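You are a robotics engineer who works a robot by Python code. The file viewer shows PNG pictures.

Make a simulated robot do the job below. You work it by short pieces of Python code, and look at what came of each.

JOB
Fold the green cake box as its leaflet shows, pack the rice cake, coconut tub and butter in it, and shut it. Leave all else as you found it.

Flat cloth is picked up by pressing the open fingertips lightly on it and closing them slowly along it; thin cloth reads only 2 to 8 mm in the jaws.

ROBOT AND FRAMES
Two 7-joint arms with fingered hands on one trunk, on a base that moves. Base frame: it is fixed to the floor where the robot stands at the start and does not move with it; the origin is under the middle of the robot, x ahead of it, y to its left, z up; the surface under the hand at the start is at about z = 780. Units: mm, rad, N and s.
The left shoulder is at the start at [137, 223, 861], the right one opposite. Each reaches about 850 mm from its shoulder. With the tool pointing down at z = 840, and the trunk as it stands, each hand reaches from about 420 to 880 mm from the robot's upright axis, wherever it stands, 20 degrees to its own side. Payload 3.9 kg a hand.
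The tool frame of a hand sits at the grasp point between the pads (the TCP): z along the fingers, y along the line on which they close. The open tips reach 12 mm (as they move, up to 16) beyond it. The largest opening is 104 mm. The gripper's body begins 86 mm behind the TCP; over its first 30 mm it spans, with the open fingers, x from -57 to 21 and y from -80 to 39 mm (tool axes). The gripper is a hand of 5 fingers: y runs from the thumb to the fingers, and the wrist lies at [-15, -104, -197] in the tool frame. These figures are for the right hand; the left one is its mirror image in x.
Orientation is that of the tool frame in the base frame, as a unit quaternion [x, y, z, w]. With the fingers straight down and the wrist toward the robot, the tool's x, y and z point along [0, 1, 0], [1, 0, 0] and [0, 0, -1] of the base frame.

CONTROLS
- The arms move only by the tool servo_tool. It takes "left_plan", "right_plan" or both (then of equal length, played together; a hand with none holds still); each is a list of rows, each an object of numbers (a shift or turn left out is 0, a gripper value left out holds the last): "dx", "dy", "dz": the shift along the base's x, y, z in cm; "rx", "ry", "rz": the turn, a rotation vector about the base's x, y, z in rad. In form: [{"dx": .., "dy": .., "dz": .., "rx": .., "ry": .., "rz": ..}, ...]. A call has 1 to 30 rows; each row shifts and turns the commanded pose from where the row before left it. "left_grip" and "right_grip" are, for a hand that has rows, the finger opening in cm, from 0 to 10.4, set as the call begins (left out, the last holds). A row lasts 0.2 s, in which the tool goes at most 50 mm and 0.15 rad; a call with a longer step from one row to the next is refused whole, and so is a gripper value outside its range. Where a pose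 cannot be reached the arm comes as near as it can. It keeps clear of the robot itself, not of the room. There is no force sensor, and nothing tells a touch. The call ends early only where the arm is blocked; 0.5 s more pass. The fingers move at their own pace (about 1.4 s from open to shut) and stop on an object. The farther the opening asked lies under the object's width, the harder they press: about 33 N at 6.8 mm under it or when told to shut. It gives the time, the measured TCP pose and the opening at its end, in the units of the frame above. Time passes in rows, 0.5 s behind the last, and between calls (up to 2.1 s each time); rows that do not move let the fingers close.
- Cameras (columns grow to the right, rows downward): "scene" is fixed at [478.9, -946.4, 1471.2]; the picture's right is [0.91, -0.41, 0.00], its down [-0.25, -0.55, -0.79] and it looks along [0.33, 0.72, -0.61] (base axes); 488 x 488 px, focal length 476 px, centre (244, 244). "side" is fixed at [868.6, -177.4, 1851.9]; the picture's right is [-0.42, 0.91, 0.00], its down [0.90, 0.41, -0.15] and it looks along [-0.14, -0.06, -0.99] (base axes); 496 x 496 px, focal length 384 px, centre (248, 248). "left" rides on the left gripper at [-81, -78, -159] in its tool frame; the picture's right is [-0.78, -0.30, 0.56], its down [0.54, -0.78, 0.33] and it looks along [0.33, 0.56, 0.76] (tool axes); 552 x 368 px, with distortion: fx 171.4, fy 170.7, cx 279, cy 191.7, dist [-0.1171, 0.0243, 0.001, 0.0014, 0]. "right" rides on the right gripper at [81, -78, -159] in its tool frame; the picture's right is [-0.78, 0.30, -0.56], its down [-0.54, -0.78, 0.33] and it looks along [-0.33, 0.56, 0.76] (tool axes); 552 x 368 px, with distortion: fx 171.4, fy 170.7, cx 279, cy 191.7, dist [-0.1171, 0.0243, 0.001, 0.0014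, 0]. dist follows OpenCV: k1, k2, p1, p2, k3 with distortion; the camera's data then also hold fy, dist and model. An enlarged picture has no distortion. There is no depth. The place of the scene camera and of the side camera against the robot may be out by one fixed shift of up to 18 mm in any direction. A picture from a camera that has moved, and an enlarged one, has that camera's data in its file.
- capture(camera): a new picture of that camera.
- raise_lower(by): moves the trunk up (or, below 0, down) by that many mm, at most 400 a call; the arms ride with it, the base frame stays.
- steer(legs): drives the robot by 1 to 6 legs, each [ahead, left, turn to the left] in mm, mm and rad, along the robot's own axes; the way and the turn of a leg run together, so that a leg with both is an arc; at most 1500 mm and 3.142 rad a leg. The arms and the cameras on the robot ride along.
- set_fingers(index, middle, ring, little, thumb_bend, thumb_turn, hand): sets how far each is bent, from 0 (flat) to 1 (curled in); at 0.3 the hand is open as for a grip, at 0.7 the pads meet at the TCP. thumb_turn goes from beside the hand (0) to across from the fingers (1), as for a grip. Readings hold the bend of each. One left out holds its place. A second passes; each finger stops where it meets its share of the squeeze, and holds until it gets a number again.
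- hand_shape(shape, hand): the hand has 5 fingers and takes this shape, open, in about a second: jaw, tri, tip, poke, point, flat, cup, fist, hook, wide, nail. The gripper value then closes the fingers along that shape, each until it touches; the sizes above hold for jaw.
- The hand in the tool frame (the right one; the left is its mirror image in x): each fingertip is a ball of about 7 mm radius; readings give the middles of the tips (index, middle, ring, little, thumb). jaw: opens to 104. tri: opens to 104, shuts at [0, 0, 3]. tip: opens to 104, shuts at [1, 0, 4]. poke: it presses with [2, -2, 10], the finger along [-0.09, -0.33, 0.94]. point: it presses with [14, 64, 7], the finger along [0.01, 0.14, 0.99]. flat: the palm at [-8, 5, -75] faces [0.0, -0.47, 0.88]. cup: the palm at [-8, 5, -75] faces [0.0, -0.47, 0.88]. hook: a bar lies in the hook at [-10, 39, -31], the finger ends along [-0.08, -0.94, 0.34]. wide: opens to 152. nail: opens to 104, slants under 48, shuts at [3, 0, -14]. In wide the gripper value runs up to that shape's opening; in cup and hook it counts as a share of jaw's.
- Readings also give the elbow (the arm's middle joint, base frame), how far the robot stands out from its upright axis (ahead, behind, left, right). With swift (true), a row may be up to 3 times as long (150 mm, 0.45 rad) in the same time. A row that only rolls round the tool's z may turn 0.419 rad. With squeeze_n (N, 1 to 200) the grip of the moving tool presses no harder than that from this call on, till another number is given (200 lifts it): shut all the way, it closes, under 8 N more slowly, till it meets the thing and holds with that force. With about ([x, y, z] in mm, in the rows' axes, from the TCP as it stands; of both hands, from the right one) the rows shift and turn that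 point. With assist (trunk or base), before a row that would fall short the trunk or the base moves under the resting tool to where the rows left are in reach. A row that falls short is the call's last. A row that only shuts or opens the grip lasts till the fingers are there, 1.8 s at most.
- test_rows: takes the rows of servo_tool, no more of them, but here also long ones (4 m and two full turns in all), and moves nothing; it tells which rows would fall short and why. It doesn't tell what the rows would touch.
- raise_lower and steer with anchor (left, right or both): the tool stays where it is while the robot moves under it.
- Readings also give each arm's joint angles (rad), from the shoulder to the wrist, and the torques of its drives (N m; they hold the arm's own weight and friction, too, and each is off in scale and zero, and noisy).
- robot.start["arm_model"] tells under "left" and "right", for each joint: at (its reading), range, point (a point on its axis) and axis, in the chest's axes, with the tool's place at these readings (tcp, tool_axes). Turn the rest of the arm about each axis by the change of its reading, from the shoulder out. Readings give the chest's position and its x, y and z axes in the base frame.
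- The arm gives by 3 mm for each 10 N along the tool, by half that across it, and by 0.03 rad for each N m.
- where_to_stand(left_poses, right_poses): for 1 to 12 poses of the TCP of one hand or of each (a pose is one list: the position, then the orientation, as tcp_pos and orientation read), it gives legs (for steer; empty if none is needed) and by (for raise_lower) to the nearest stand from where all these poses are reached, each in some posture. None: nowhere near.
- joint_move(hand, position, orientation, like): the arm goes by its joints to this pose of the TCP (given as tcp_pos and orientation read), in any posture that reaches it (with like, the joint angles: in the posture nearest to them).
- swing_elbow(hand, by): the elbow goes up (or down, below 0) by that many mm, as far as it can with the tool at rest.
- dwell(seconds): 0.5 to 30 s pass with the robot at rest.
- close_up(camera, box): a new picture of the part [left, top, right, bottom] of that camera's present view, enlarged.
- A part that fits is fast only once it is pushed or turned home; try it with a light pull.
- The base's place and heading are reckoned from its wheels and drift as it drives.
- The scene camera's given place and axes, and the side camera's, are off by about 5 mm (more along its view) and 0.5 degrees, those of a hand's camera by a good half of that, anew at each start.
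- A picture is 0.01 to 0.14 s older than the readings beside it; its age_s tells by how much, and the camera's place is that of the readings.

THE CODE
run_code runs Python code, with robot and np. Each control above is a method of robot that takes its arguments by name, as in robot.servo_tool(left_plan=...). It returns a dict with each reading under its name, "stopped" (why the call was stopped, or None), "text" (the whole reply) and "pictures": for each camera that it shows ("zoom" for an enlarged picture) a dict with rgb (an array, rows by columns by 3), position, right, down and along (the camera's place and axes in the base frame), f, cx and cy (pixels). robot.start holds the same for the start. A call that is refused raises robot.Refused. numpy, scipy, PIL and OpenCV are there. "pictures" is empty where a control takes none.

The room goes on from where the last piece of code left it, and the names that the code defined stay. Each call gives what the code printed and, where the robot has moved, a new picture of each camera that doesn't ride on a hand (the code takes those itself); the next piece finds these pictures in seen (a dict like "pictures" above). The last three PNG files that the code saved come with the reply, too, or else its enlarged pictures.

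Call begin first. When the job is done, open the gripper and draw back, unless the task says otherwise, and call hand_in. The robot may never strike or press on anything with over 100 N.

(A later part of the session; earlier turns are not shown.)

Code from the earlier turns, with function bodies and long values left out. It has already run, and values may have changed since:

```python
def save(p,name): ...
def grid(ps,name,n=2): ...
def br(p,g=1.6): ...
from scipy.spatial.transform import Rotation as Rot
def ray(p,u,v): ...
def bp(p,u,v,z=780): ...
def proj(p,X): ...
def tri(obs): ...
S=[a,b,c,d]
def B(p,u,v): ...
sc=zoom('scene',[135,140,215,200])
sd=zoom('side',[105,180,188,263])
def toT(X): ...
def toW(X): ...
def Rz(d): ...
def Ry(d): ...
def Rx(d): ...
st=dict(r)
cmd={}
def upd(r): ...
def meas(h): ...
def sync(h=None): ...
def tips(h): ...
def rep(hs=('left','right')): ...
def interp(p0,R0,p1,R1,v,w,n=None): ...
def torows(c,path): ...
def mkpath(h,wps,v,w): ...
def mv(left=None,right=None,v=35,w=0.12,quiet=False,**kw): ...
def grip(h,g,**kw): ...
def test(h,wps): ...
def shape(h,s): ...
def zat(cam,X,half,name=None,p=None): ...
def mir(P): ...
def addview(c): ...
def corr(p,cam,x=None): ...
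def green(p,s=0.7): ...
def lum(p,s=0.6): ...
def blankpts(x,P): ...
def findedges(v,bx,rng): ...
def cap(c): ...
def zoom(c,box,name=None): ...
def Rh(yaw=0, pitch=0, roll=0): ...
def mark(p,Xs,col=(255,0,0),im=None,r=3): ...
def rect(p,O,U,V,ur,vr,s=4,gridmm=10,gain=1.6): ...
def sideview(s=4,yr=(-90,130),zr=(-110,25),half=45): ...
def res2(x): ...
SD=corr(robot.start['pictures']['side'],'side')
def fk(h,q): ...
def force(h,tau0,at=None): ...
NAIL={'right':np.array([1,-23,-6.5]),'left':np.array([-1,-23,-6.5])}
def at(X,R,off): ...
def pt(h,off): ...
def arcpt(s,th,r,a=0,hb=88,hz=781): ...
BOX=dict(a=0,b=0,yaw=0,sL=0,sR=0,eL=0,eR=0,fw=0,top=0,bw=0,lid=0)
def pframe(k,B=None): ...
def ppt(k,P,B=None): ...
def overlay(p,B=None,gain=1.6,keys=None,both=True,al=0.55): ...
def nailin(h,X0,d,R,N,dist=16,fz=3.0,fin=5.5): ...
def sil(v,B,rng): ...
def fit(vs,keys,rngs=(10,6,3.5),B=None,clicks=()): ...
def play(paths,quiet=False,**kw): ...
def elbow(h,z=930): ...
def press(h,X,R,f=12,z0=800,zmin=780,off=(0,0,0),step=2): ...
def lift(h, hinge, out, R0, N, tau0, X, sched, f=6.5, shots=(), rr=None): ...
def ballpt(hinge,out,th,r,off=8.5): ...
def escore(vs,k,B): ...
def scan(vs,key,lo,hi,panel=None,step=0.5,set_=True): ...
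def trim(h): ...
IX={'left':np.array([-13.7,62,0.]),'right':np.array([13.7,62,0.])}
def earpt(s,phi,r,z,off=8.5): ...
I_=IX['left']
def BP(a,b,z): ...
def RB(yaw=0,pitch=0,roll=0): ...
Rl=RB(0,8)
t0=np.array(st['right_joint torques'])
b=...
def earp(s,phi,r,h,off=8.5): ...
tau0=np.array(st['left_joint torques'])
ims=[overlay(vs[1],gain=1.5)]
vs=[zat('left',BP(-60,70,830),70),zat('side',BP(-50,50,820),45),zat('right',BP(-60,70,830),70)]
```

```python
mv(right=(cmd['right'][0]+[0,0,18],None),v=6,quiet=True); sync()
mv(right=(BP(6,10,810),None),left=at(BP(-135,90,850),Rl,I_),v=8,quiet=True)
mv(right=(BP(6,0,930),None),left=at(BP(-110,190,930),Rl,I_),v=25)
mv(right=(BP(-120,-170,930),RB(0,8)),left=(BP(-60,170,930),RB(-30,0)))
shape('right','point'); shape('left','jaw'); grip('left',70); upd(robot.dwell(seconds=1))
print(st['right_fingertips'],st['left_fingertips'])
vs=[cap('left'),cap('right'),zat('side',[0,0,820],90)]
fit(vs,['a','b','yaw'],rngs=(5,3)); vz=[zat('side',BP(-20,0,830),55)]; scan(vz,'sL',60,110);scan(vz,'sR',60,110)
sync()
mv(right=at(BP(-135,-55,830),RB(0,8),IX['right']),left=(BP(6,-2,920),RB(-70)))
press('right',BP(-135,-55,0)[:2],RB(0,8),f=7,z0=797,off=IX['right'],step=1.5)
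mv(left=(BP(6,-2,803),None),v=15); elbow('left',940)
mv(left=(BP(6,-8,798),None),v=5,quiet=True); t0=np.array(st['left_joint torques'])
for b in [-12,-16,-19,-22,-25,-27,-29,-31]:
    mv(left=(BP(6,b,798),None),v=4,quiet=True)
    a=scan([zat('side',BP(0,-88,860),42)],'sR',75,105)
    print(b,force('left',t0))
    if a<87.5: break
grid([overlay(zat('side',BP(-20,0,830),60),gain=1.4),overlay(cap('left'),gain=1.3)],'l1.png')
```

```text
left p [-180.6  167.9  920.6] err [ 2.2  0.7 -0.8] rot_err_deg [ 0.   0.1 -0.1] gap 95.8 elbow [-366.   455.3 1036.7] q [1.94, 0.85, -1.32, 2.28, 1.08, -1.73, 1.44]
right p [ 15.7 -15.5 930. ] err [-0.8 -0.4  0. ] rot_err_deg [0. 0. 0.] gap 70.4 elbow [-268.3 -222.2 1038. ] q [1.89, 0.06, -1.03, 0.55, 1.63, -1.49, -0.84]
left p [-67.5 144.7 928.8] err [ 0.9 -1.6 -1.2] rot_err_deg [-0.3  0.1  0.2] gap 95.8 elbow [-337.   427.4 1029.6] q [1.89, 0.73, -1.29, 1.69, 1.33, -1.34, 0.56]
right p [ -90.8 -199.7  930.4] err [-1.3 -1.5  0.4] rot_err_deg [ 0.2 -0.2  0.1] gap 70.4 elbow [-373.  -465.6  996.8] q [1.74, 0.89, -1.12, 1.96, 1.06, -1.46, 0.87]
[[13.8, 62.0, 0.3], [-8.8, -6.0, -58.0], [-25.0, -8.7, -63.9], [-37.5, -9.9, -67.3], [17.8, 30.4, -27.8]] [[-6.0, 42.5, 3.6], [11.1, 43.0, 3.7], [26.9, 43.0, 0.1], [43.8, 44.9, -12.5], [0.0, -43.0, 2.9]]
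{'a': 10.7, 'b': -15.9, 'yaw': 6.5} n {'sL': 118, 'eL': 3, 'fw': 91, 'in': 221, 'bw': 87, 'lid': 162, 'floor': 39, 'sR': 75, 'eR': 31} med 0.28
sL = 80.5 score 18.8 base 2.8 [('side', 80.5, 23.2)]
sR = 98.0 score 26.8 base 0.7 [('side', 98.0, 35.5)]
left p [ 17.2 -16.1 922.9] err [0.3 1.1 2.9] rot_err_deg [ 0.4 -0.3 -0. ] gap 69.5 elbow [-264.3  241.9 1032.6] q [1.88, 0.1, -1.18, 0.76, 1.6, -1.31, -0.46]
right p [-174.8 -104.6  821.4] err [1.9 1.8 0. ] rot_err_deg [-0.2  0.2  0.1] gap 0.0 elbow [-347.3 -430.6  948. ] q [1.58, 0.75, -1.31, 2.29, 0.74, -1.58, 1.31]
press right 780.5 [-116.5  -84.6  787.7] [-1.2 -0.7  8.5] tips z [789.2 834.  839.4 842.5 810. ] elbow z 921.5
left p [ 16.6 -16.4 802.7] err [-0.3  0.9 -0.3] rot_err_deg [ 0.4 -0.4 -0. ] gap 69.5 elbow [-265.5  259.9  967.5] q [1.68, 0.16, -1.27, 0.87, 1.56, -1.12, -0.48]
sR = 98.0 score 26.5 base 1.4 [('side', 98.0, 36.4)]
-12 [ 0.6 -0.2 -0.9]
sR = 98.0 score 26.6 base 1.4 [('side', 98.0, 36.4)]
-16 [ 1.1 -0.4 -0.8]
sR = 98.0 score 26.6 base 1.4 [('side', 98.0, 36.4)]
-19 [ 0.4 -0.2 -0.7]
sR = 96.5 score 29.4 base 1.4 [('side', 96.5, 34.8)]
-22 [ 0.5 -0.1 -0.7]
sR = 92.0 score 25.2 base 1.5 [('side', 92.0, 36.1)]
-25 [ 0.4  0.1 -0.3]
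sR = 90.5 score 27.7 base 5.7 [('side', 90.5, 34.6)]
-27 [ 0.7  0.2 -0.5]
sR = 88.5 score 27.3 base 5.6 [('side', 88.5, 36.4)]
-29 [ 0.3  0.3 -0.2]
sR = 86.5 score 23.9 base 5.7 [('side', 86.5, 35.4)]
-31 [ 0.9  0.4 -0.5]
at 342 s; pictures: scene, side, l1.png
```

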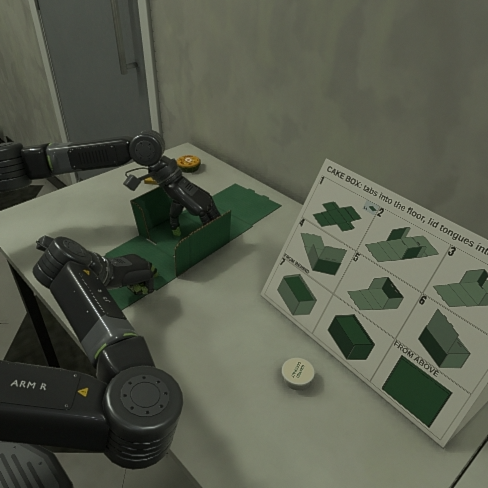

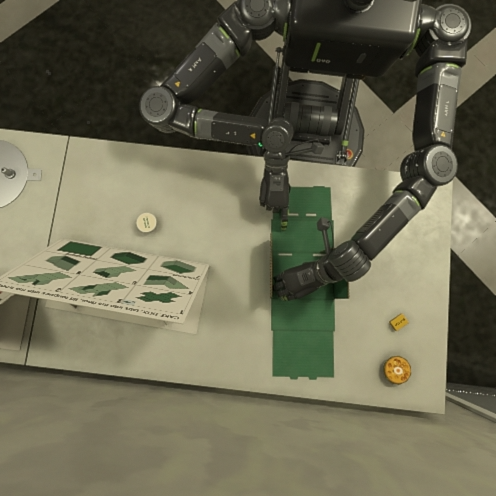

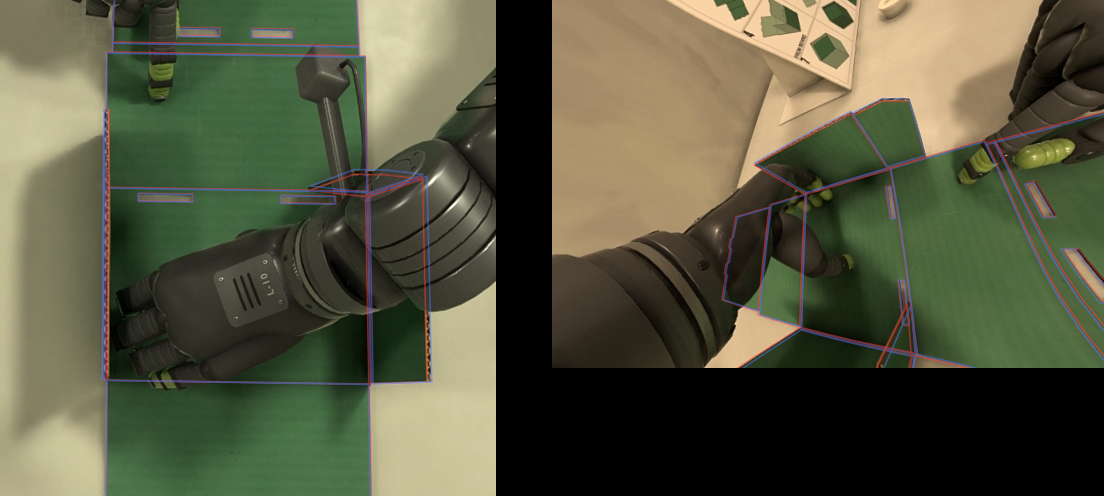

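```python
tauL=press('left',BP(6,b,0)[:2],RB(-70),f=18,z0=795)
scan([zat('side',BP(0,-88,860),42)],'sR',75,105)
Rl=RB(0,8); I_=IX['right']
mv(right=at(BP(-135,-55,805),Rl,I_),v=8,quiet=True); sync('right')
mv(right=[at(BP(-130,-112,808),Rl,I_),at(BP(-95,-112,808),Rl,I_)],v=12,quiet=True)
mv(right=at(earp(-1,-8,33,26),Rl,I_),v=5); tau0=np.array(st['right_joint torques'])
for ph in [5,15,25,35,45,55,65,75,85,95,105,115,122,127]:
    rr=33 if ph<90 else 31
    mv(right=at(earp(-1,ph,rr,26),Rl,I_),v=4,quiet=True); F=force('right',tau0,pt('right',I_)); print(ph,tips('right')[0]-earp(-1,ph,rr,26),F)
    if np.linalg.norm(F)>9: break
vs=[zat('right',BP(-60,-70,830),70),zat('side',BP(-50,-50,820),45),zat('left',BP(-60,-70,830),70)]
scan(vs,'sR',70,110); scan(vs,'eR',0,150)
grid([overlay(v,gain=1.5) for v in vs],'l1.png')
```

```text
press left 781.0 [ 19.3 -45.5 795.8] [ 0.2  0.7 19.6] tips z [792.7 792.2 796.3 809.2 792.5] elbow z 964.7
sR = 85.5 score 25.0 base 6.6 [('side', 85.5, 35.7)]
right p [-130.9 -149.4  798.7] err [-1.2  0.   0.4] rot_err_deg [ 0.1  0.4 -0. ] gap 96.1 elbow [-372.8 -457.6  944. ] q [1.53, 0.86, -1.32, 2.14, 0.74, -1.36, 1.16]
5 [-0.2 -1.2  0.4] [ 0.6  0.  -0.4]
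15 [ 1.4 -0.5 -0.4] [ 0.7 -0.7 -0.1]
25 [-2.  -2.2 -0.4] [-0.6 -2.1  0.1]
35 [-0.7 -3.6 -1.6] [-0.5 -2.2 -0.2]
45 [ 1.3 -0.4 -0.5] [-0.9 -1.8 -0.7]
55 [ 0.4 -2.2 -1.9] [-0.7 -1.4 -0.8]
65 [ 1.5  0.8 -1. ] [-0.5 -0.4 -1.1]
75 [-1.3 -1.2 -0.4] [-2.  -1.   0.3]
85 [ 0.2 -0.3  0.1] [-2.2 -0.8  0. ]
95 [-2.   0.4 -1.2] [-1.   1.  -0.5]
105 [-0.5  0.1 -1. ] [-2.1 -0.5 -0.5]
115 [-1.3  0.1 -0.5] [-1.4  0.5 -1.2]
122 [ 0.3 -1.3 -0.9] [-1.5  0.5 -1.2]
127 [-0.2 -0.2 -1.4] [-2.6  0.5 -0.2]
sR = 85.0 score 45.8 base 15.8 [('right', 99.0, 6.9), ('side', 85.0, 33.6), ('left', 85.0, 20.1)]
eR = 130.5 score 27.9 base 17.6 [('right', 86.0, 10.5), ('side', 128.0, 13.4), ('left', 21.5, 12.7)]
at 364 s; pictures: scene, side, l1.png
```

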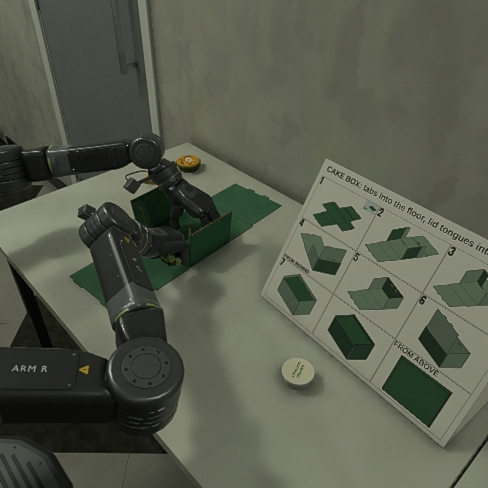

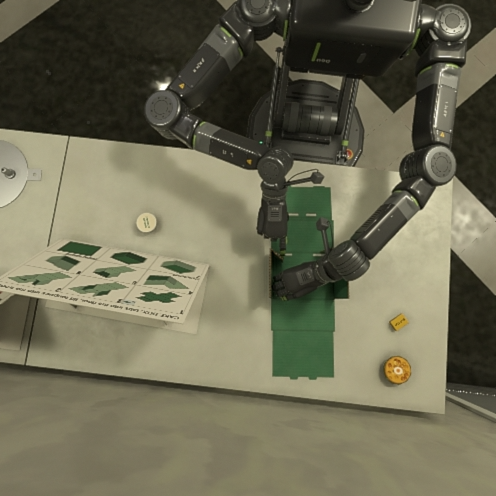

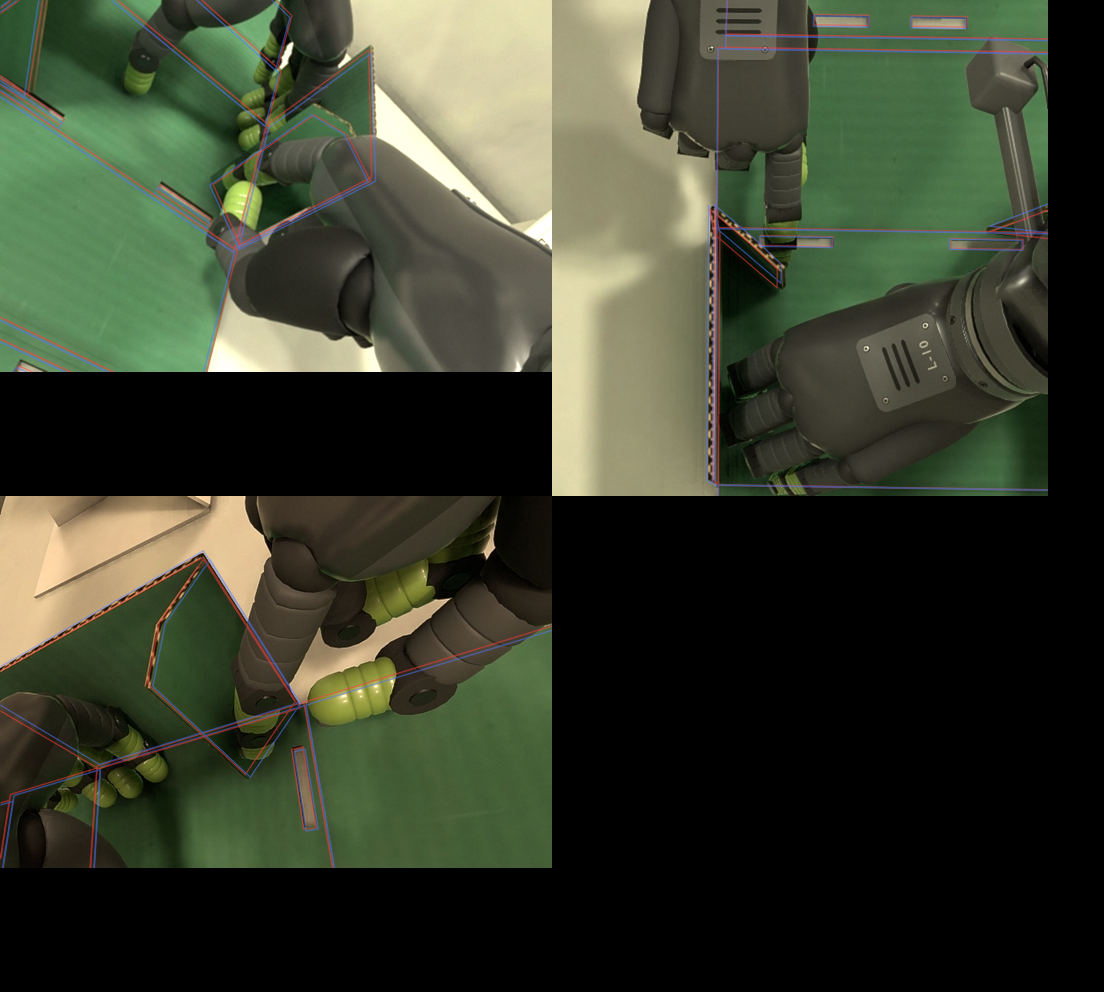

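```python
mv(right=[at(earp(-1,ph,31,26),Rl,I_) for ph in [110,95,80]]+[at(earp(-1,80,31,26)+[-25,0,0],Rl,I_)],v=6,quiet=True)
vs=[zat('side',BP(-50,-50,820),45),zat('left',BP(-60,-70,830),70)]
scan(vs,'sR',70,100); scan(vs,'eR',50,120); ims=[overlay(v,gain=1.5) for v in vs]
mv(right=at(BP(-125,-70,900),Rl,I_),v=25,quiet=True)
mv(right=((-150,-300,980),Rh(20,8)))
d=corr(S[3],'side'); sc_=corr(sc,'scene'); sd_=corr(sd,'side'); st_=corr(st,'scene') if False else None
X,e=tri([(d,753-496,888-496),(sc_,326,670-488)]); CAKE=toT(X); print('cake',CAKE,e)
X,e=tri([(d,763-496,598-496),(sc_,108,777-488)]); BUT=toT(X); print('butter',BUT,e)
tb=zoom('scene',[265,340,330,405]); 
X,e=tri([(sd_,248,253),(tb,737-488,721-488)]); TUB=toT(X); print('tub',TUB,e)
print([toT(bp(d,uv[0]-496,uv[1]-496,BUT[2])) for uv in [(702,597),(773,547),(818,599),(747,651)]])
print([toT(bp(SD,*uv,780.5)) for uv in [(452,177),(443,412),(69,136),(210,265),(198,332)]])
def follow(h,Bnew):
    Rb,tb=pframe('floor'); Rn,tn=pframe('floor',{**BOX,**Bnew}); p,R=cmd[h]; Q=Rn@Rb.T
    return (tn+Q@(p-tb),Q@R)
print(test('left',[follow('left',dict(a=-70,b=-40,yaw=y)) for y in (6.5,30,50,70,90)]+[follow('left',dict(a=-50,b=0,yaw=90))]))
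grid(ims,'l1.png')
```

```text
sR = 85.0 score 42.8 base 7.3 [('side', 85.0, 33.8), ('left', 85.0, 19.1)]
eR = 86.5 score 25.5 base 8.2 [('side', 86.5, 13.8), ('left', 87.0, 12.3)]
right p [-151.3 -300.2  979.9] err [-1.3 -0.2 -0.1] rot_err_deg [0.2 0.2 0.1] gap 95.7 elbow [-465.6 -524.9 1003.5] q [1.73, 1.23, -0.94, 1.95, 1.48, -1.37, 0.37]
cake [227.  253.  807.9] [0.2, 0.2]
butter [102.9 252.8 796.6] [0.2, 0.2]
tub [ -77.5 -462.1  802.6] [0.6, 0.6]
[array([105.8, 225.8, 796.6]), array([ 79.7, 255.8, 796.6]), array([100. , 277.4, 796.6]), array([126.9, 247.5, 796.6])]
[array([-326.1,  379.9,  780.5]), array([320. , 388.5, 780.5]), array([-306.4, -734.7,  780.5]), array([  14.6, -273.5,  780.5]), array([ 198.7, -279.7,  780.5])]
every row is in reach
left fingertips at the last pose, as now bent (base frame): [[734.0, -33.0, 778.0], [724.0, -19.0, 779.0], [716.0, -5.0, 782.0], [708.0, 9.0, 795.0], [665.0, -79.0, 780.0]]
at 370 s; pictures: scene, side, l1.png
```

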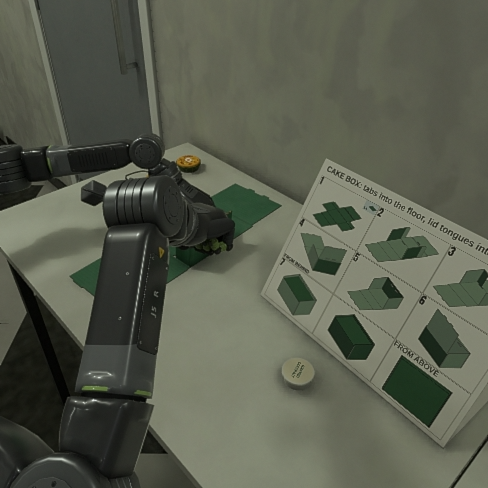

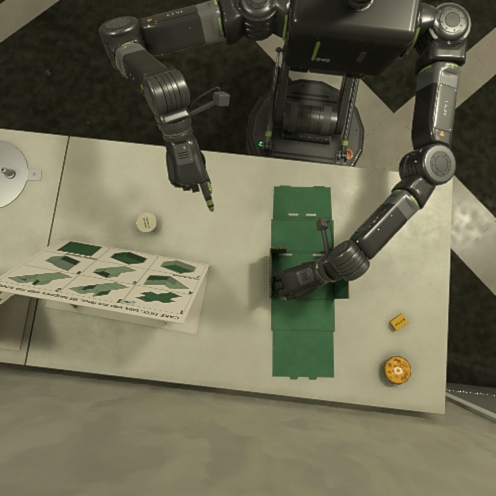

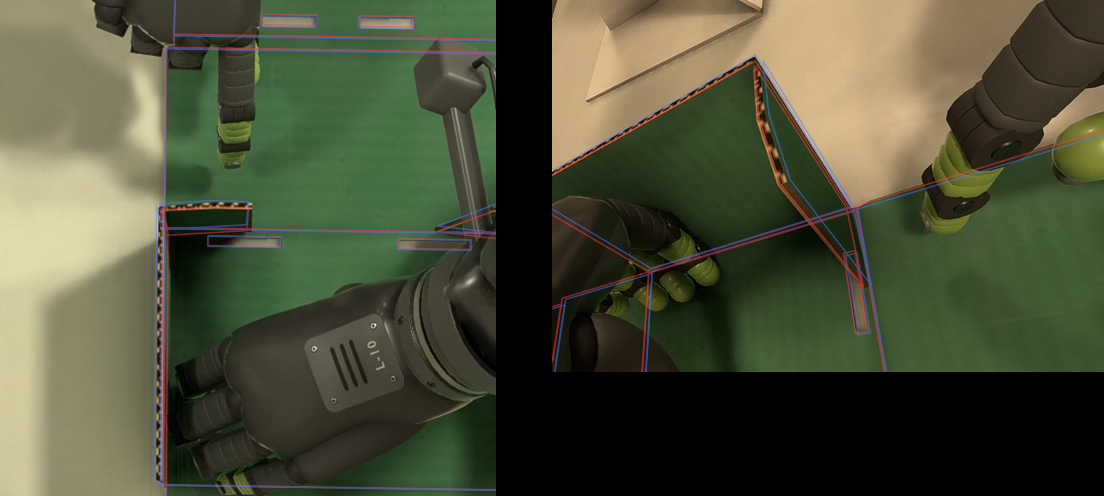

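```python
mv(left=(cmd['left'][0]+[0,0,5],None),v=5,quiet=True); print(force('left',tauL))
wp=[follow('left',dict(a=-85,b=-20,yaw=y)) for y in (6.5,20,35,45)]
mv(left=wp,v=12,w=0.07); BOX.update(a=-85,b=-20,yaw=45)
vs=[zat('side',[-80,0,790],115)]; fit(vs,['a','b','yaw'],rngs=(12,8,4))
print(force('left',tauL),tips('left')[:,2])
grid([overlay(v,gain=1.3) for v in vs],'l1.png')
```

```text
[-0.6 -0.3 13.6]
left p [-58.4 -36.9 794.6] err [0.5 0.8 8.6] rot_err_deg [ 0.3 -0.9 -0.8] gap 68.0 elbow [-273.2  298.9  966.7] q [1.69, 0.28, -1.44, 1.51, 0.97, -1.2, 0.83]
{'a': -81.2, 'b': -15.9, 'yaw': 49.3} n {'sL': 5, 'fw': 9, 'in': 2, 'bw': 5, 'floor': 1, 'eR': 1} med 1.2
[-3.4 -1.9 11.7] [791.3 792.4 795.3 808.1 791.2]
at 374 s; pictures: scene, side, l1.png
```

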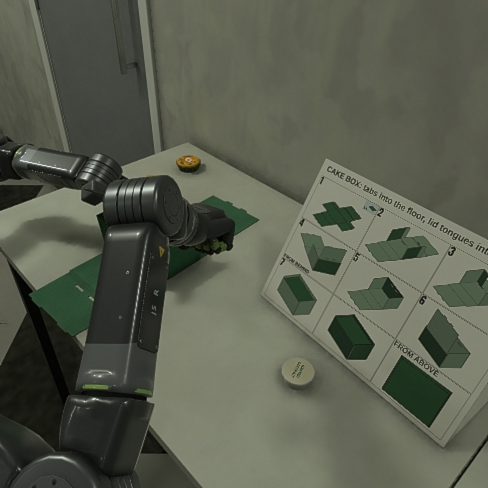

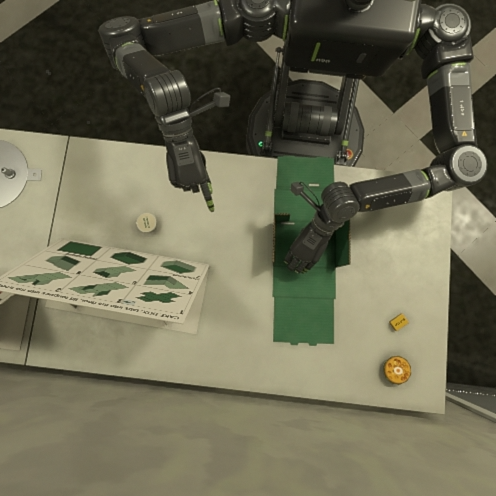

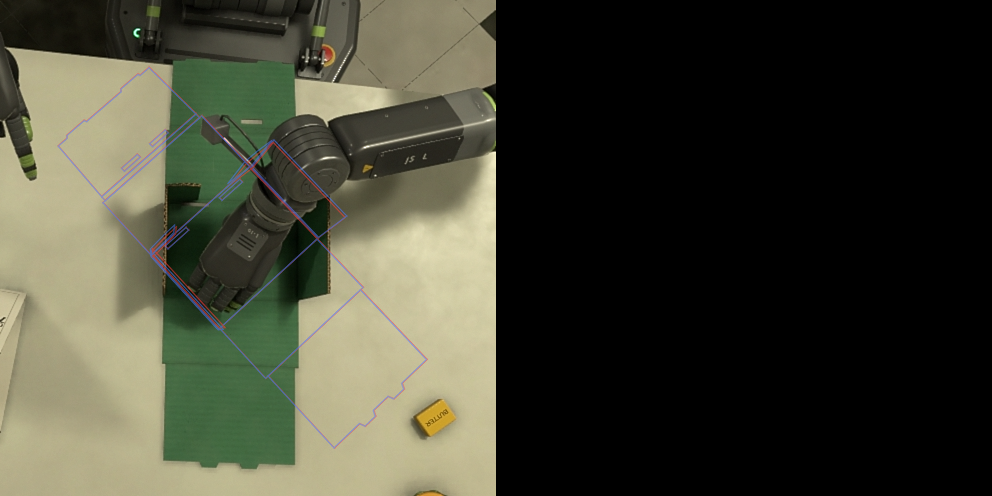

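```python
mv(left=(cmd['left'][0]+[0,0,22],None),v=6,quiet=True); sync('left')
mv(left=(cmd['left'][0]+[0,8,8],None),v=6,quiet=True)
mv(left=(cmd['left'][0]+[0,10,115],None),v=20,quiet=True)
mv(left=((-90,190,930),Rh(-50,0)))
shape('left','tri'); grip('left',45)
BOX.update(a=-85,b=-15,yaw=6,sL=81,sR=86)
vs=[zat('side',[-80,0,790],115),cap('left'),cap('right')]; fit(vs,['a','b','yaw'],rngs=(14,10,6,3))
vz=[zat('side',BP(-20,0,830),55)]; scan(vz,'sL',60,110);scan(vz,'sR',60,110); scan(vz,'eL',60,110);scan(vz,'eR',60,110)
print(st['left_fingertips'])
grid([overlay(v,gain=1.3) for v in vs[:2]+vz],'l1.png')
```

```text
left p [-87.5 190.1 929. ] err [ 2.5  0.1 -1. ] rot_err_deg [-0.4  0.5 -0.1] gap 68.2 elbow [-357.4  453.5 1001. ] q [1.76, 0.84, -1.1, 1.6, 1.63, -1.36, -0.1]
{'a': -76.6, 'b': -19.6, 'yaw': 5.5} n {'sL': 89, 'eL': 8, 'fw': 104, 'in': 153, 'bw': 100, 'lid': 173, 'floor': 20, 'sR': 59, 'eR': 3} med 0.45
sL = 80.5 score 18.8 base 2.8 [('side', 80.5, 24.0)]
sR = 87.0 score 25.9 base 1.8 [('side', 87.0, 34.0)]
eL = 85.0 score 8.7 base 4.4 [('side', 85.0, 9.3)]
eR = 84.5 score 12.2 base 5.7 [('side', 84.5, 12.4)]
[[-9.5, 29.9, 4.1], [7.9, 29.2, 4.8], [24.9, -6.6, -55.9], [35.8, -8.1, -62.2], [0.1, -28.5, 2.5]]
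at 382 s; pictures: scene, side, l1.png
```

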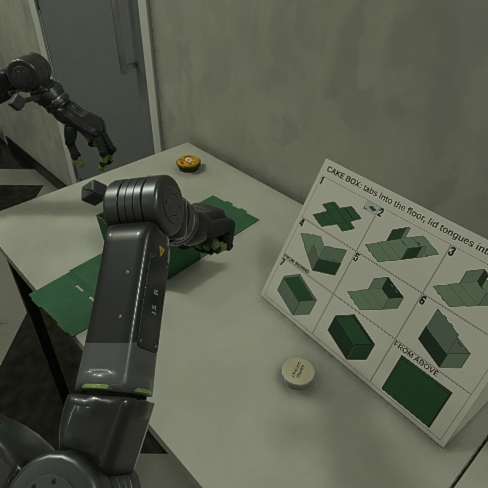

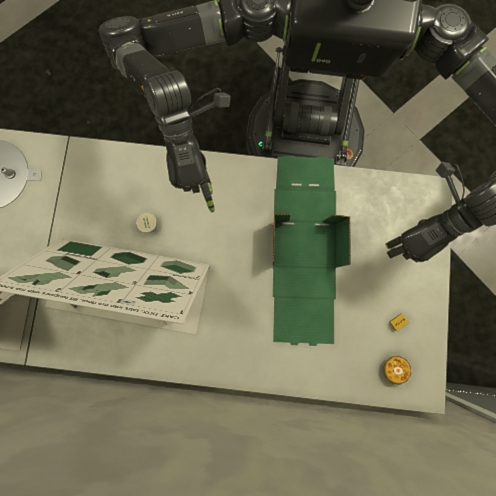

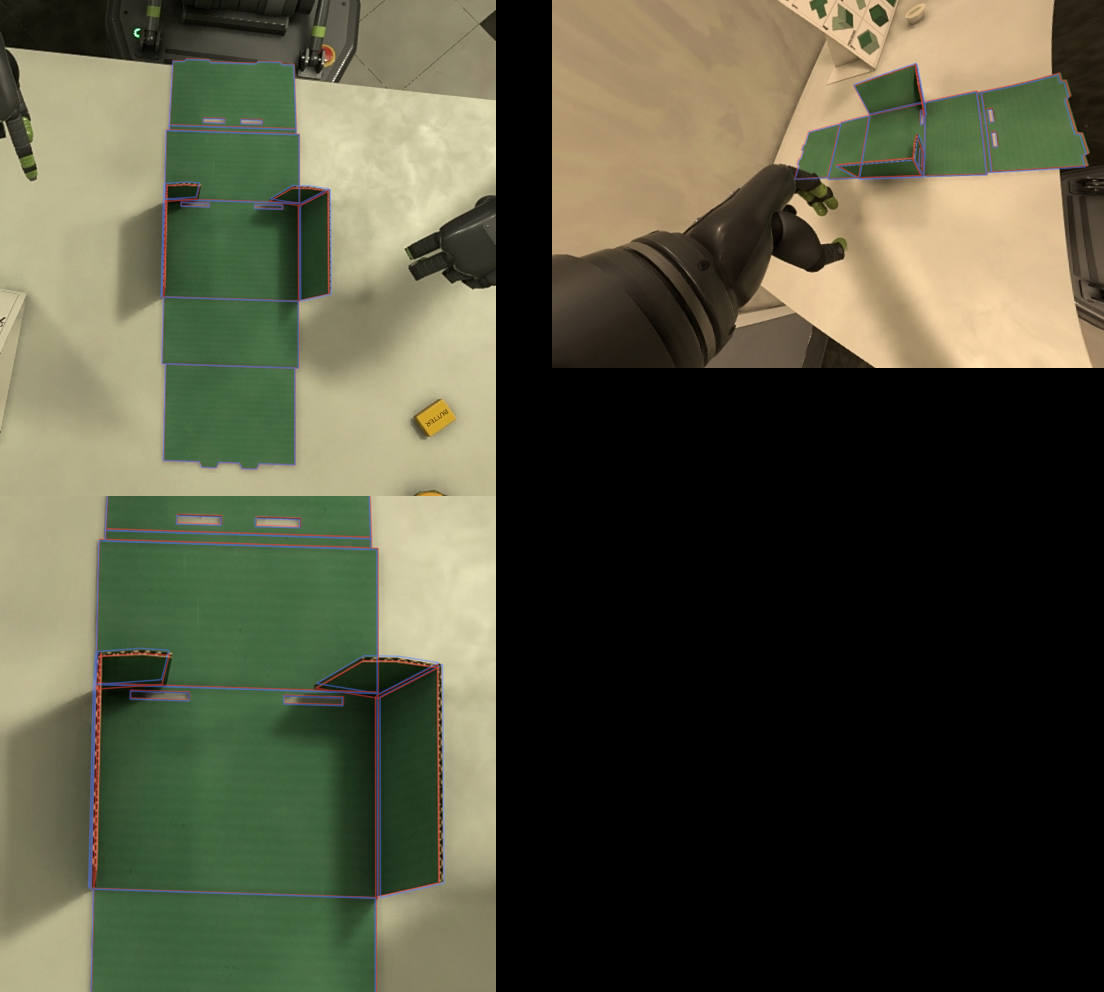

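```python
sync('left')
G=ppt('sL',[12,88.05+73,0]); print(G)
mv(left=(G+[0,0,60],RB(-90,0)))
mv(left=(G+[0,0,2],None),v=12); t0=np.array(st['left_joint torques'])
grip('left',0,squeeze_n=12); print(st['left_finger_gap'],st['left_fingertips'],force('left',t0))
ims=[overlay(cap('left'),gain=1.3)]
mv(left=(cmd['left'][0]+[0,0,1.0],None),quiet=True)
wp=[follow('left',dict(a=-85,b=-20,yaw=y)) for y in (20,35,45)]
mv(left=wp,v=10,w=0.06); BOX.update(a=-85,b=-20,yaw=45)
vs=[zat('side',[-80,0,790],115)]; fit(vs,['a','b','yaw'],rngs=(12,8,4))
grid(ims+[overlay(v,gain=1.3) for v in vs],'l1.png')
```

```text
[-74.3  81.2 854. ]
left p [-74.7  79.3 912.6] err [-0.3 -1.9 -1.4] rot_err_deg [-0.  -0.1  0.2] gap 44.0 elbow [-291.2  359.6  997.1] q [1.76, 0.48, -1.11, 1.27, 1.8, -1.47, -0.66]
left p [-74.4  80.8 856.3] err [-0.1 -0.4  0.3] rot_err_deg [0.  0.  0.3] gap 44.0 elbow [-298.2  364.9  962.3] q [1.65, 0.5, -1.12, 1.32, 1.75, -1.39, -0.69]
0.0 [[-9.7, 4.4, 3.2], [8.0, 4.1, 4.7], [24.0, -7.0, -60.5], [36.4, -6.8, -66.7], [0.3, -9.3, 2.5]] [ 0.1 -0.2  0.4]
left p [-146.1   58.3  857.2] err [ 1.2 -1.   0.2] rot_err_deg [ 0.2 -0.3  0.2] gap 0.0 elbow [-322.1  413.2  975. ] q [1.69, 0.67, -1.24, 1.94, 1.27, -1.26, 0.48]
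{'a': -93.9, 'b': -11.9, 'yaw': 44.6} n {'sL': 15, 'eL': 6, 'fw': 35, 'in': 73, 'bw': 34, 'lid': 66, 'floor': 16, 'sR': 29, 'eR': 7} med 0.16
at 392 s; pictures: scene, side, l1.png
```

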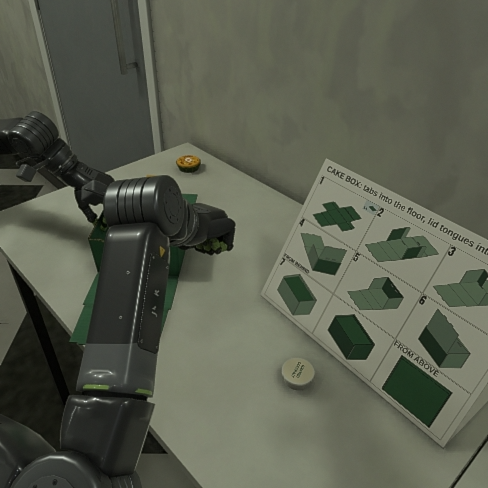

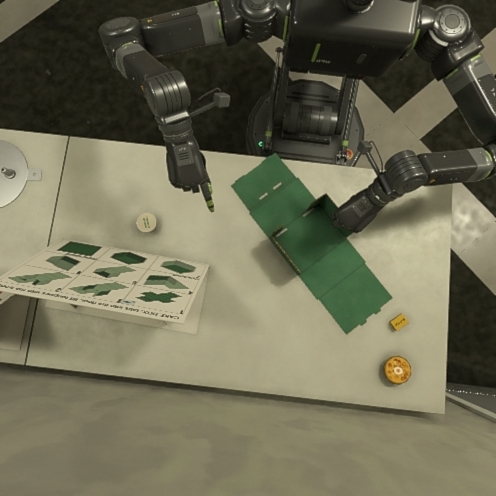

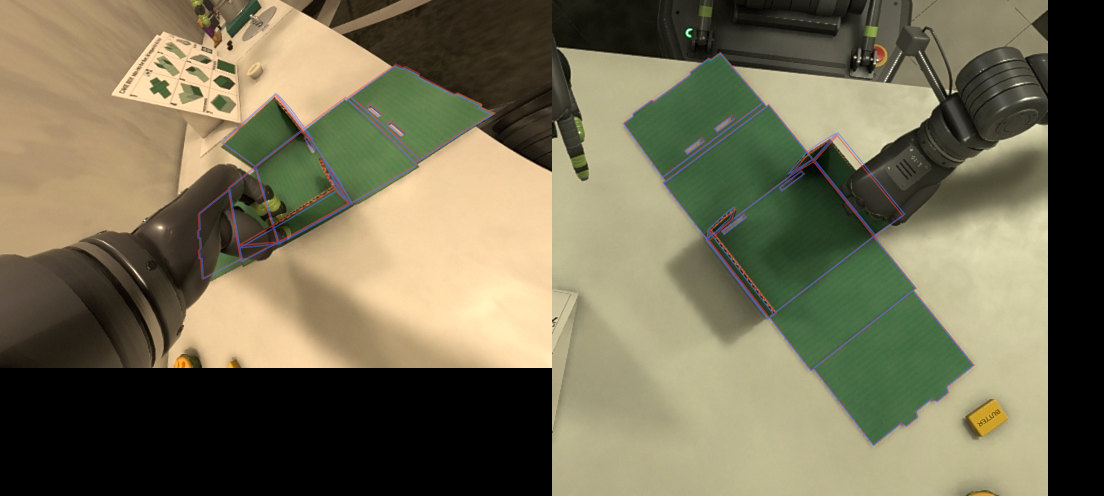

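```python
wp=[follow('left',dict(a=a,b=b,yaw=y)) for a,b,y in [(-94,-8,58),(-94,0,72),(-90,10,82),(-85,20,90)]]
mv(left=wp,v=10,w=0.06); BOX.update(a=-85,b=20,yaw=90)
grip('left',40,squeeze_n=200)
mv(left=(cmd['left'][0]+[0,0,70],None),v=15)
mv(left=((-130,200,940),Rh(-30,0)))
vs=[zat('side',[-80,20,790],115),cap('left'),cap('right')]; fit(vs,['a','b','yaw'],rngs=(12,8,4))
vz=[zat('side',BP(-20,0,830),55)]; scan(vz,'sL',60,110);scan(vz,'sR',60,110); scan(vz,'eL',60,110);scan(vz,'eR',60,110)
grid([overlay(v,gain=1.3) for v in vs+vz],'l1.png')
```

```text
left p [-172.3   30.5  857.3] err [ 0.9 -1.4  0.3] rot_err_deg [0.3 0.1 0.2] gap 0.0 elbow [-283.   339.9  989.2] q [1.75, 0.42, -1.33, 2.04, 0.96, -1.78, 1.49]
left p [-173.3   30.7  926.3] err [-0.1 -1.3 -0.7] rot_err_deg [0.3 0.1 0.2] gap 41.2 elbow [-287.7  339.9 1059.7] q [1.97, 0.42, -1.35, 1.98, 1.17, -1.76, 1.48]
left p [-128.2  198.   939.5] err [ 1.8 -2.  -0.5] rot_err_deg [ 0.3 -0.   0.3] gap 41.2 elbow [-383.8  482.  1018.4] q [1.85, 0.96, -1.18, 1.89, 1.46, -1.38, 0.43]
{'a': -87.9, 'b': 22.5, 'yaw': 92.9} n {'sL': 41, 'eL': 3, 'fw': 100, 'in': 220, 'bw': 95, 'lid': 152, 'floor': 16, 'sR': 107, 'eR': 14} med 0.4
sL = 90.5 score 18.3 base 0.5 [('side', 90.5, 24.3)]
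sR = 87.5 score 28.4 base 2.1 [('side', 87.5, 34.4)]
eL = 86.5 score 11.1 base 4.5 [('side', 86.5, 11.4)]
eR = 86.5 score 11.7 base 3.3 [('side', 86.5, 12.0)]
at 401 s; pictures: scene, side, l1.png
```

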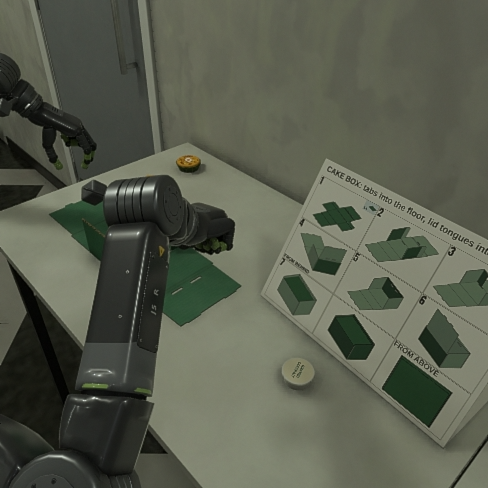

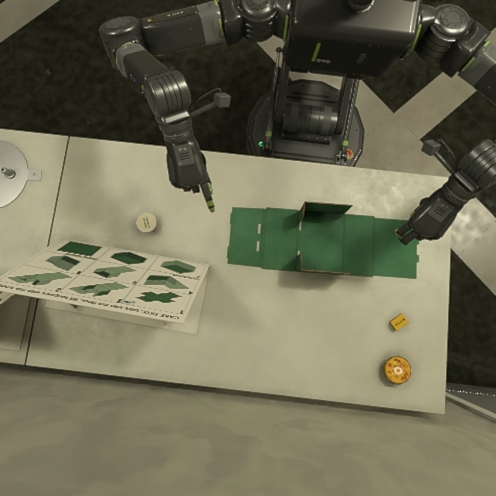

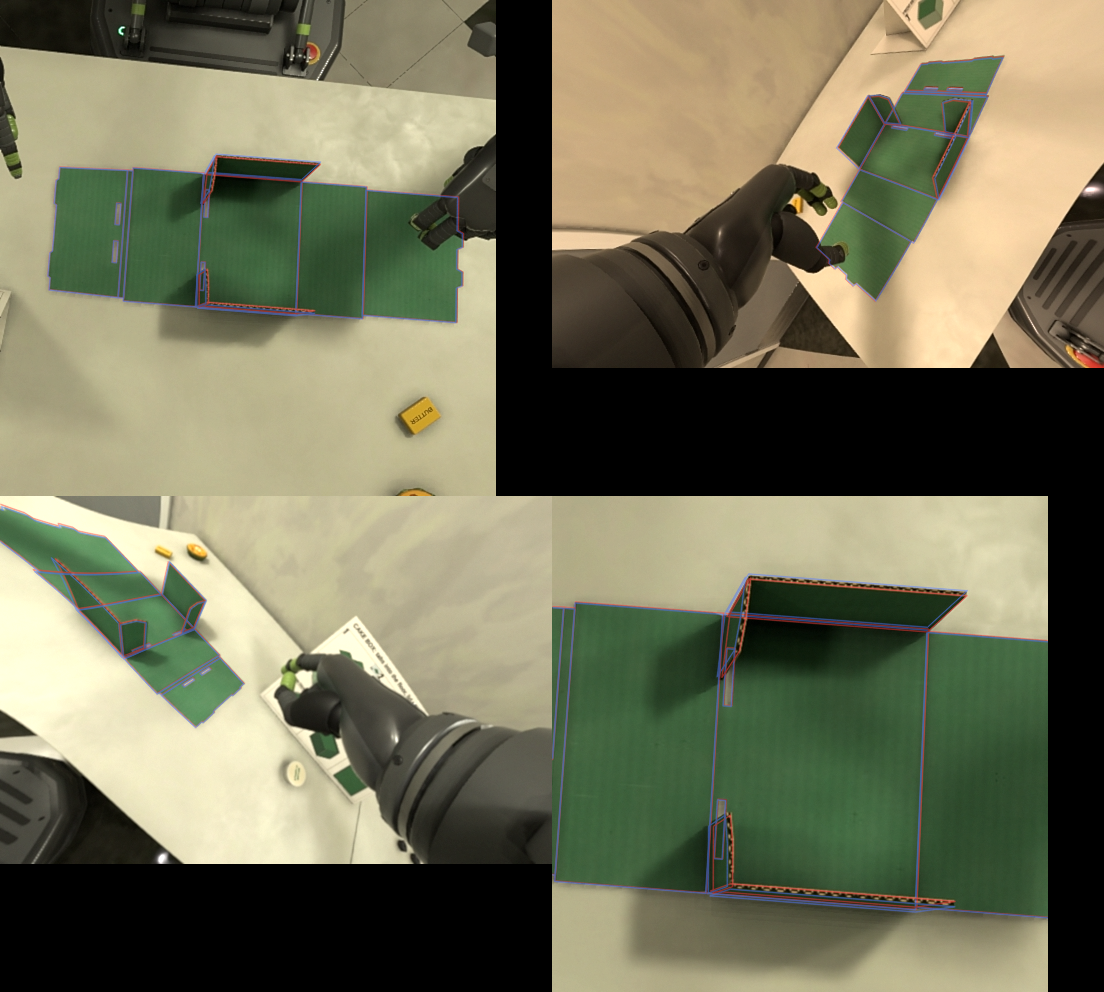

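```python
shape('left','wide'); upd(robot.dwell(seconds=0.5)); print(st['left_fingertips'],st['left_finger_gap'],st['left_bend'])
shape('right','nail'); grip('right',44); upd(robot.set_fingers(index=1.0,hand='right')); upd(robot.dwell(seconds=1.0)); print(st['right_fingertips'])
sync()
WT=np.array(st['left_fingertips'])[:2].mean(0); print(WT)
N=NAIL['right']; R0=RB(-15,4)
axb=Rz(BOX['yaw'])@np.array([0,-1.,0])   # turning about this by + raises the nose of a hand that heads box +a
def pit(R,d): return Rot.from_rotvec(axb*np.radians(d)).as_matrix()@R
print(test('right',[at(BP(-265,0,850),R0,N),at(BP(-265,0,780),R0,N),at(BP(-235,0,835),pit(R0,35),N),at(BP(-150,0,930),pit(R0,20),N),at(BP(-20,0,930),pit(R0,15),N)]))
RL=RB(-170,-3)
print(test('left',[at(BP(5,0,880),RL,WT),at(BP(5,0,785),RL,WT)]))
```

```text
[[-6.0, 82.0, -14.2], [10.4, 83.2, -12.8], [27.7, 83.0, -17.4], [45.6, 78.2, -38.6], [0.5, -83.9, -14.3]] 151.4 [0.14, 0.16, 0.13, 0.0, 0.0, 1.0]
[[5.4, -6.5, -56.7], [-9.0, -3.8, -46.7], [-24.4, -6.9, -54.7], [-36.5, -8.6, -61.8], [0.3, -30.0, -15.0]]
[  2.2  82.6 -13.5]
every row is in reach
right fingertips at the last pose, as now bent (base frame): [[634.0, -80.0, 984.0], [647.0, -72.0, 975.0], [664.0, -76.0, 980.0], [676.0, -79.0, 986.0], [636.0, -88.0, 937.0]]
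every row is in reach
left fingertips at the last pose, as now bent (base frame): [[618.0, -59.0, 786.0], [633.0, -51.0, 785.0], [648.0, -42.0, 789.0], [661.0, -30.0, 810.0], [539.0, 86.0, 795.0]]
at 408 s; pictures: scene, side
```

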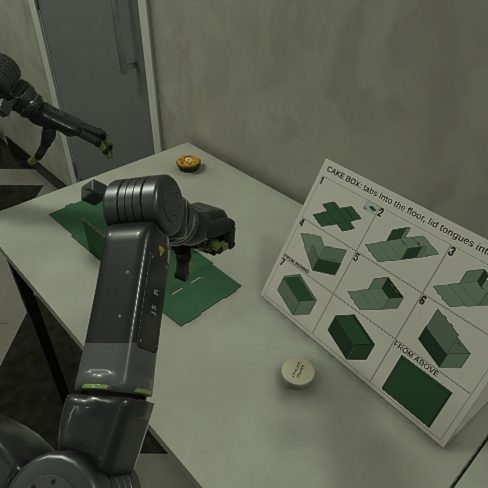

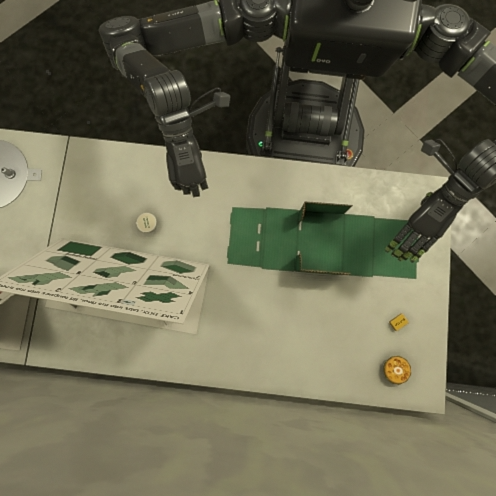

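```python
RL=RB(-170,-1)
mv(left=at(BP(5,-5,910),RL,WT),right=at(BP(-266,0,860),R0,N))
mv(left=at(BP(5,-5,810),RL,WT),v=20); elbow('left',950); elbow('right',975)
tauL=press('left',BP(5,-5,0)[:2],RL,f=17,z0=797,zmin=772,off=WT)
fa=Rz(BOX['yaw'])@np.array([1.,0,0])
sync('right')
tau0,X=nailin('right',BP(-263,0,0)[:2],fa,R0,N,dist=20,fin=5.5)
print(trim('right')); rep()
grid([br(zat('right',pt('right',N),35),1.3),overlay(cap('left'),gain=1.3)],'l1.png')
```

```text
left p [-106.3  108.1  897.8] err [-2.5  0.2 -0.1] rot_err_deg [ 0.1 -0.  -0.1] gap 151.5 elbow [-320.7  407.8  995.3] q [1.74, 0.65, -1.16, 1.52, 1.78, -1.38, -0.47]
right p [ -69.5 -220.2  856.6] err [-0.7  0.3  1.5] rot_err_deg [ 0.2 -0.2  0.4] gap 35.0 elbow [-353.2 -437.2  959.1] q [1.59, 0.79, -1.03, 1.31, 1.87, -1.43, -0.88]
left p [-105.8  108.1  797.1] err [-2.   0.1 -0.8] rot_err_deg [0.1 0.1 0. ] gap 151.5 elbow [-331.4  420.1  943.2] q [1.56, 0.68, -1.22, 1.57, 1.69, -1.21, -0.54]
elbow right [-356.7 -444.3  971.6] None
press left 773.0 [-84.2  27.1 789.7] [-3.6  7.2 19.1] tips z [790.3 790.1 793.9 815.2 789.4] elbow z 932.1
down 776.8000000000002 [ -74.8 -242.9  780. ] [-1.1  0.1  4.7]
in [ -75.7 -223.2  776.8] [ -75.1 -229.4  780.2] [ 0.7 -6.   4.9]
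[ 0.7 -6.2  3.3]
left p [-105.6  105.3  775.1] err [-1.8 -2.7 14.2] rot_err_deg [-1.9 -1.2 -0.2] gap 151.3 elbow [-334.1  422.7  929.5] q [1.52, 0.7, -1.23, 1.57, 1.69, -1.14, -0.59]
right p [ -69.1 -206.8  775.2] err [ 0.7 -6.2  3.3] rot_err_deg [-0.3  0.  -0.2] gap 36.0 elbow [-359.1 -442.5  939.4] q [1.52, 0.79, -1.2, 1.32, 1.9, -1.24, -0.95]
at 431 s; pictures: scene, side, l1.png
```

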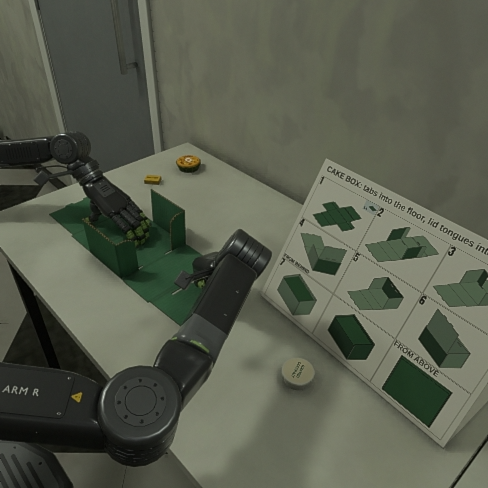

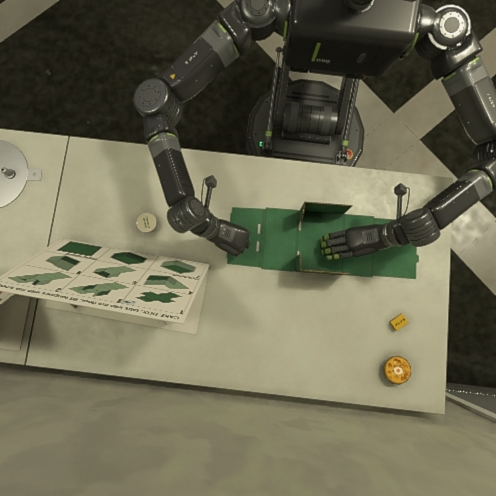

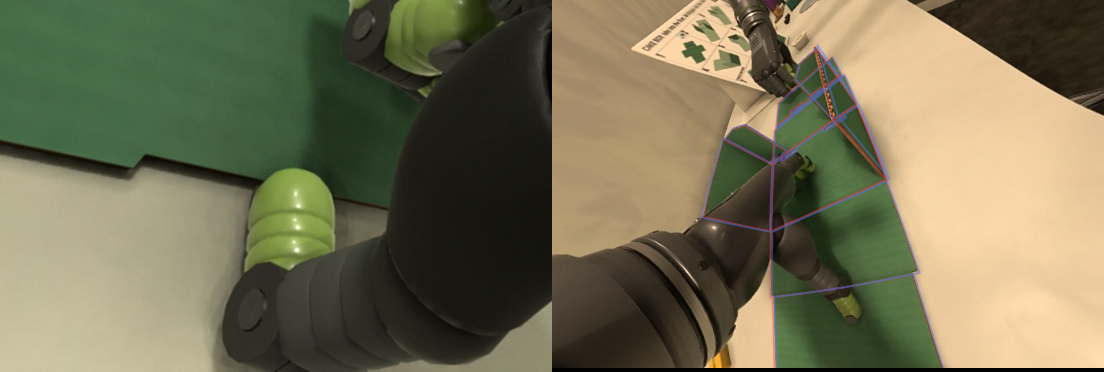

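```python
Hh=BP(-160.7,0,779)
th,rr,ims=lift('right',Hh,-fa,R0,N,tau0,X,[(2,0),(5,2),(8,5),(11,9),(14,13),(17,17),(20,21),(23,25),(26,29),(29,32),(32,35),(35,37),(38,38),(41,39),(44,40),(47,40)],shots=(14,29),f=6)
BOX['top']=th/2; BOX['in']=th/2
grid(ims+[br(zat('right',pt('right',N),35),1.3),overlay(zat('right',BP(-180,0,810),110),gain=1.3)],'l1.png'); rep(['right'])
```

```text
2 85.3 [ -75.6 -227.3  781.5] [ 1.5 -6.  -0.8] fr 6.0 ft 1.0 elb 938.6
5 85.3 [ -75.3 -229.1  787.7] [ 0.7 -6.  -0.4] fr 5.9 ft 1.0 elb 936.6
8 85.3 [ -75.8 -227.8  790.6] [ 0.9 -5.7 -0.7] fr 5.6 ft 1.5 elb 937.5
11 85.1 [ -75.  -227.1  796.6] [ 1.9 -6.9 -0.5] fr 6.8 ft 1.9 elb 930.5
14 85.4 [ -75.3 -226.6  801. ] [ 1.  -7.5  0.4] fr 7.5 ft 1.4 elb 927.5
17 86.0 [ -75.2 -226.7  804.5] [ 2.4 -6.5 -0.9] fr 6.1 ft 2.8 elb 923.0
20 86.0 [ -76.  -225.3  810.1] [ 2.3 -6.7  0.1] fr 6.4 ft 2.3 elb 916.3
23 86.2 [ -74.3 -224.8  814.2] [ 1.5 -7.1  0.3] fr 6.7 ft 2.6 elb 911.7
26 86.5 [ -74.2 -221.6  818.1] [ 0.6 -7.9  0.5] fr 7.3 ft 3.0 elb 905.8
29 87.0 [ -75.7 -220.4  821. ] [ 1.1 -8.1  0.9] fr 7.6 ft 3.1 elb 903.0
32 87.7 [ -76.  -218.6  827.5] [ 2.1 -6.7  0.8] fr 6.2 ft 3.0 elb 897.3
35 87.7 [ -75.9 -215.5  831. ] [ 1.4 -8.4  1.8] fr 7.9 ft 3.4 elb 894.5
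38 88.5 [ -75.9 -212.9  835.4] [ 1.7 -6.6  1.5] fr 6.1 ft 2.9 elb 895.5
41 88.5 [ -76.1 -210.   839.9] [ 1.7 -6.9  2.3] fr 6.8 ft 2.8 elb 894.9
44 88.9 [ -75.4 -208.3  843. ] [ 1.9 -6.1  2. ] fr 5.9 ft 2.9 elb 898.3
47 88.8 [ -76.1 -205.4  846.5] [ 1.8 -6.9  2.8] fr 6.8 ft 3.2 elb 898.6
right p [ -70.1 -184.7  857. ] err [ 0.8 -6.8  2.4] rot_err_deg [-0.3 -0.1 -0.1] gap 34.3 elbow [-372.1 -440.4  898.6] q [1.31, 0.78, -0.88, 1.15, 2.46, -1.26, -1.2]
at 445 s; pictures: scene, side, l1.png
```

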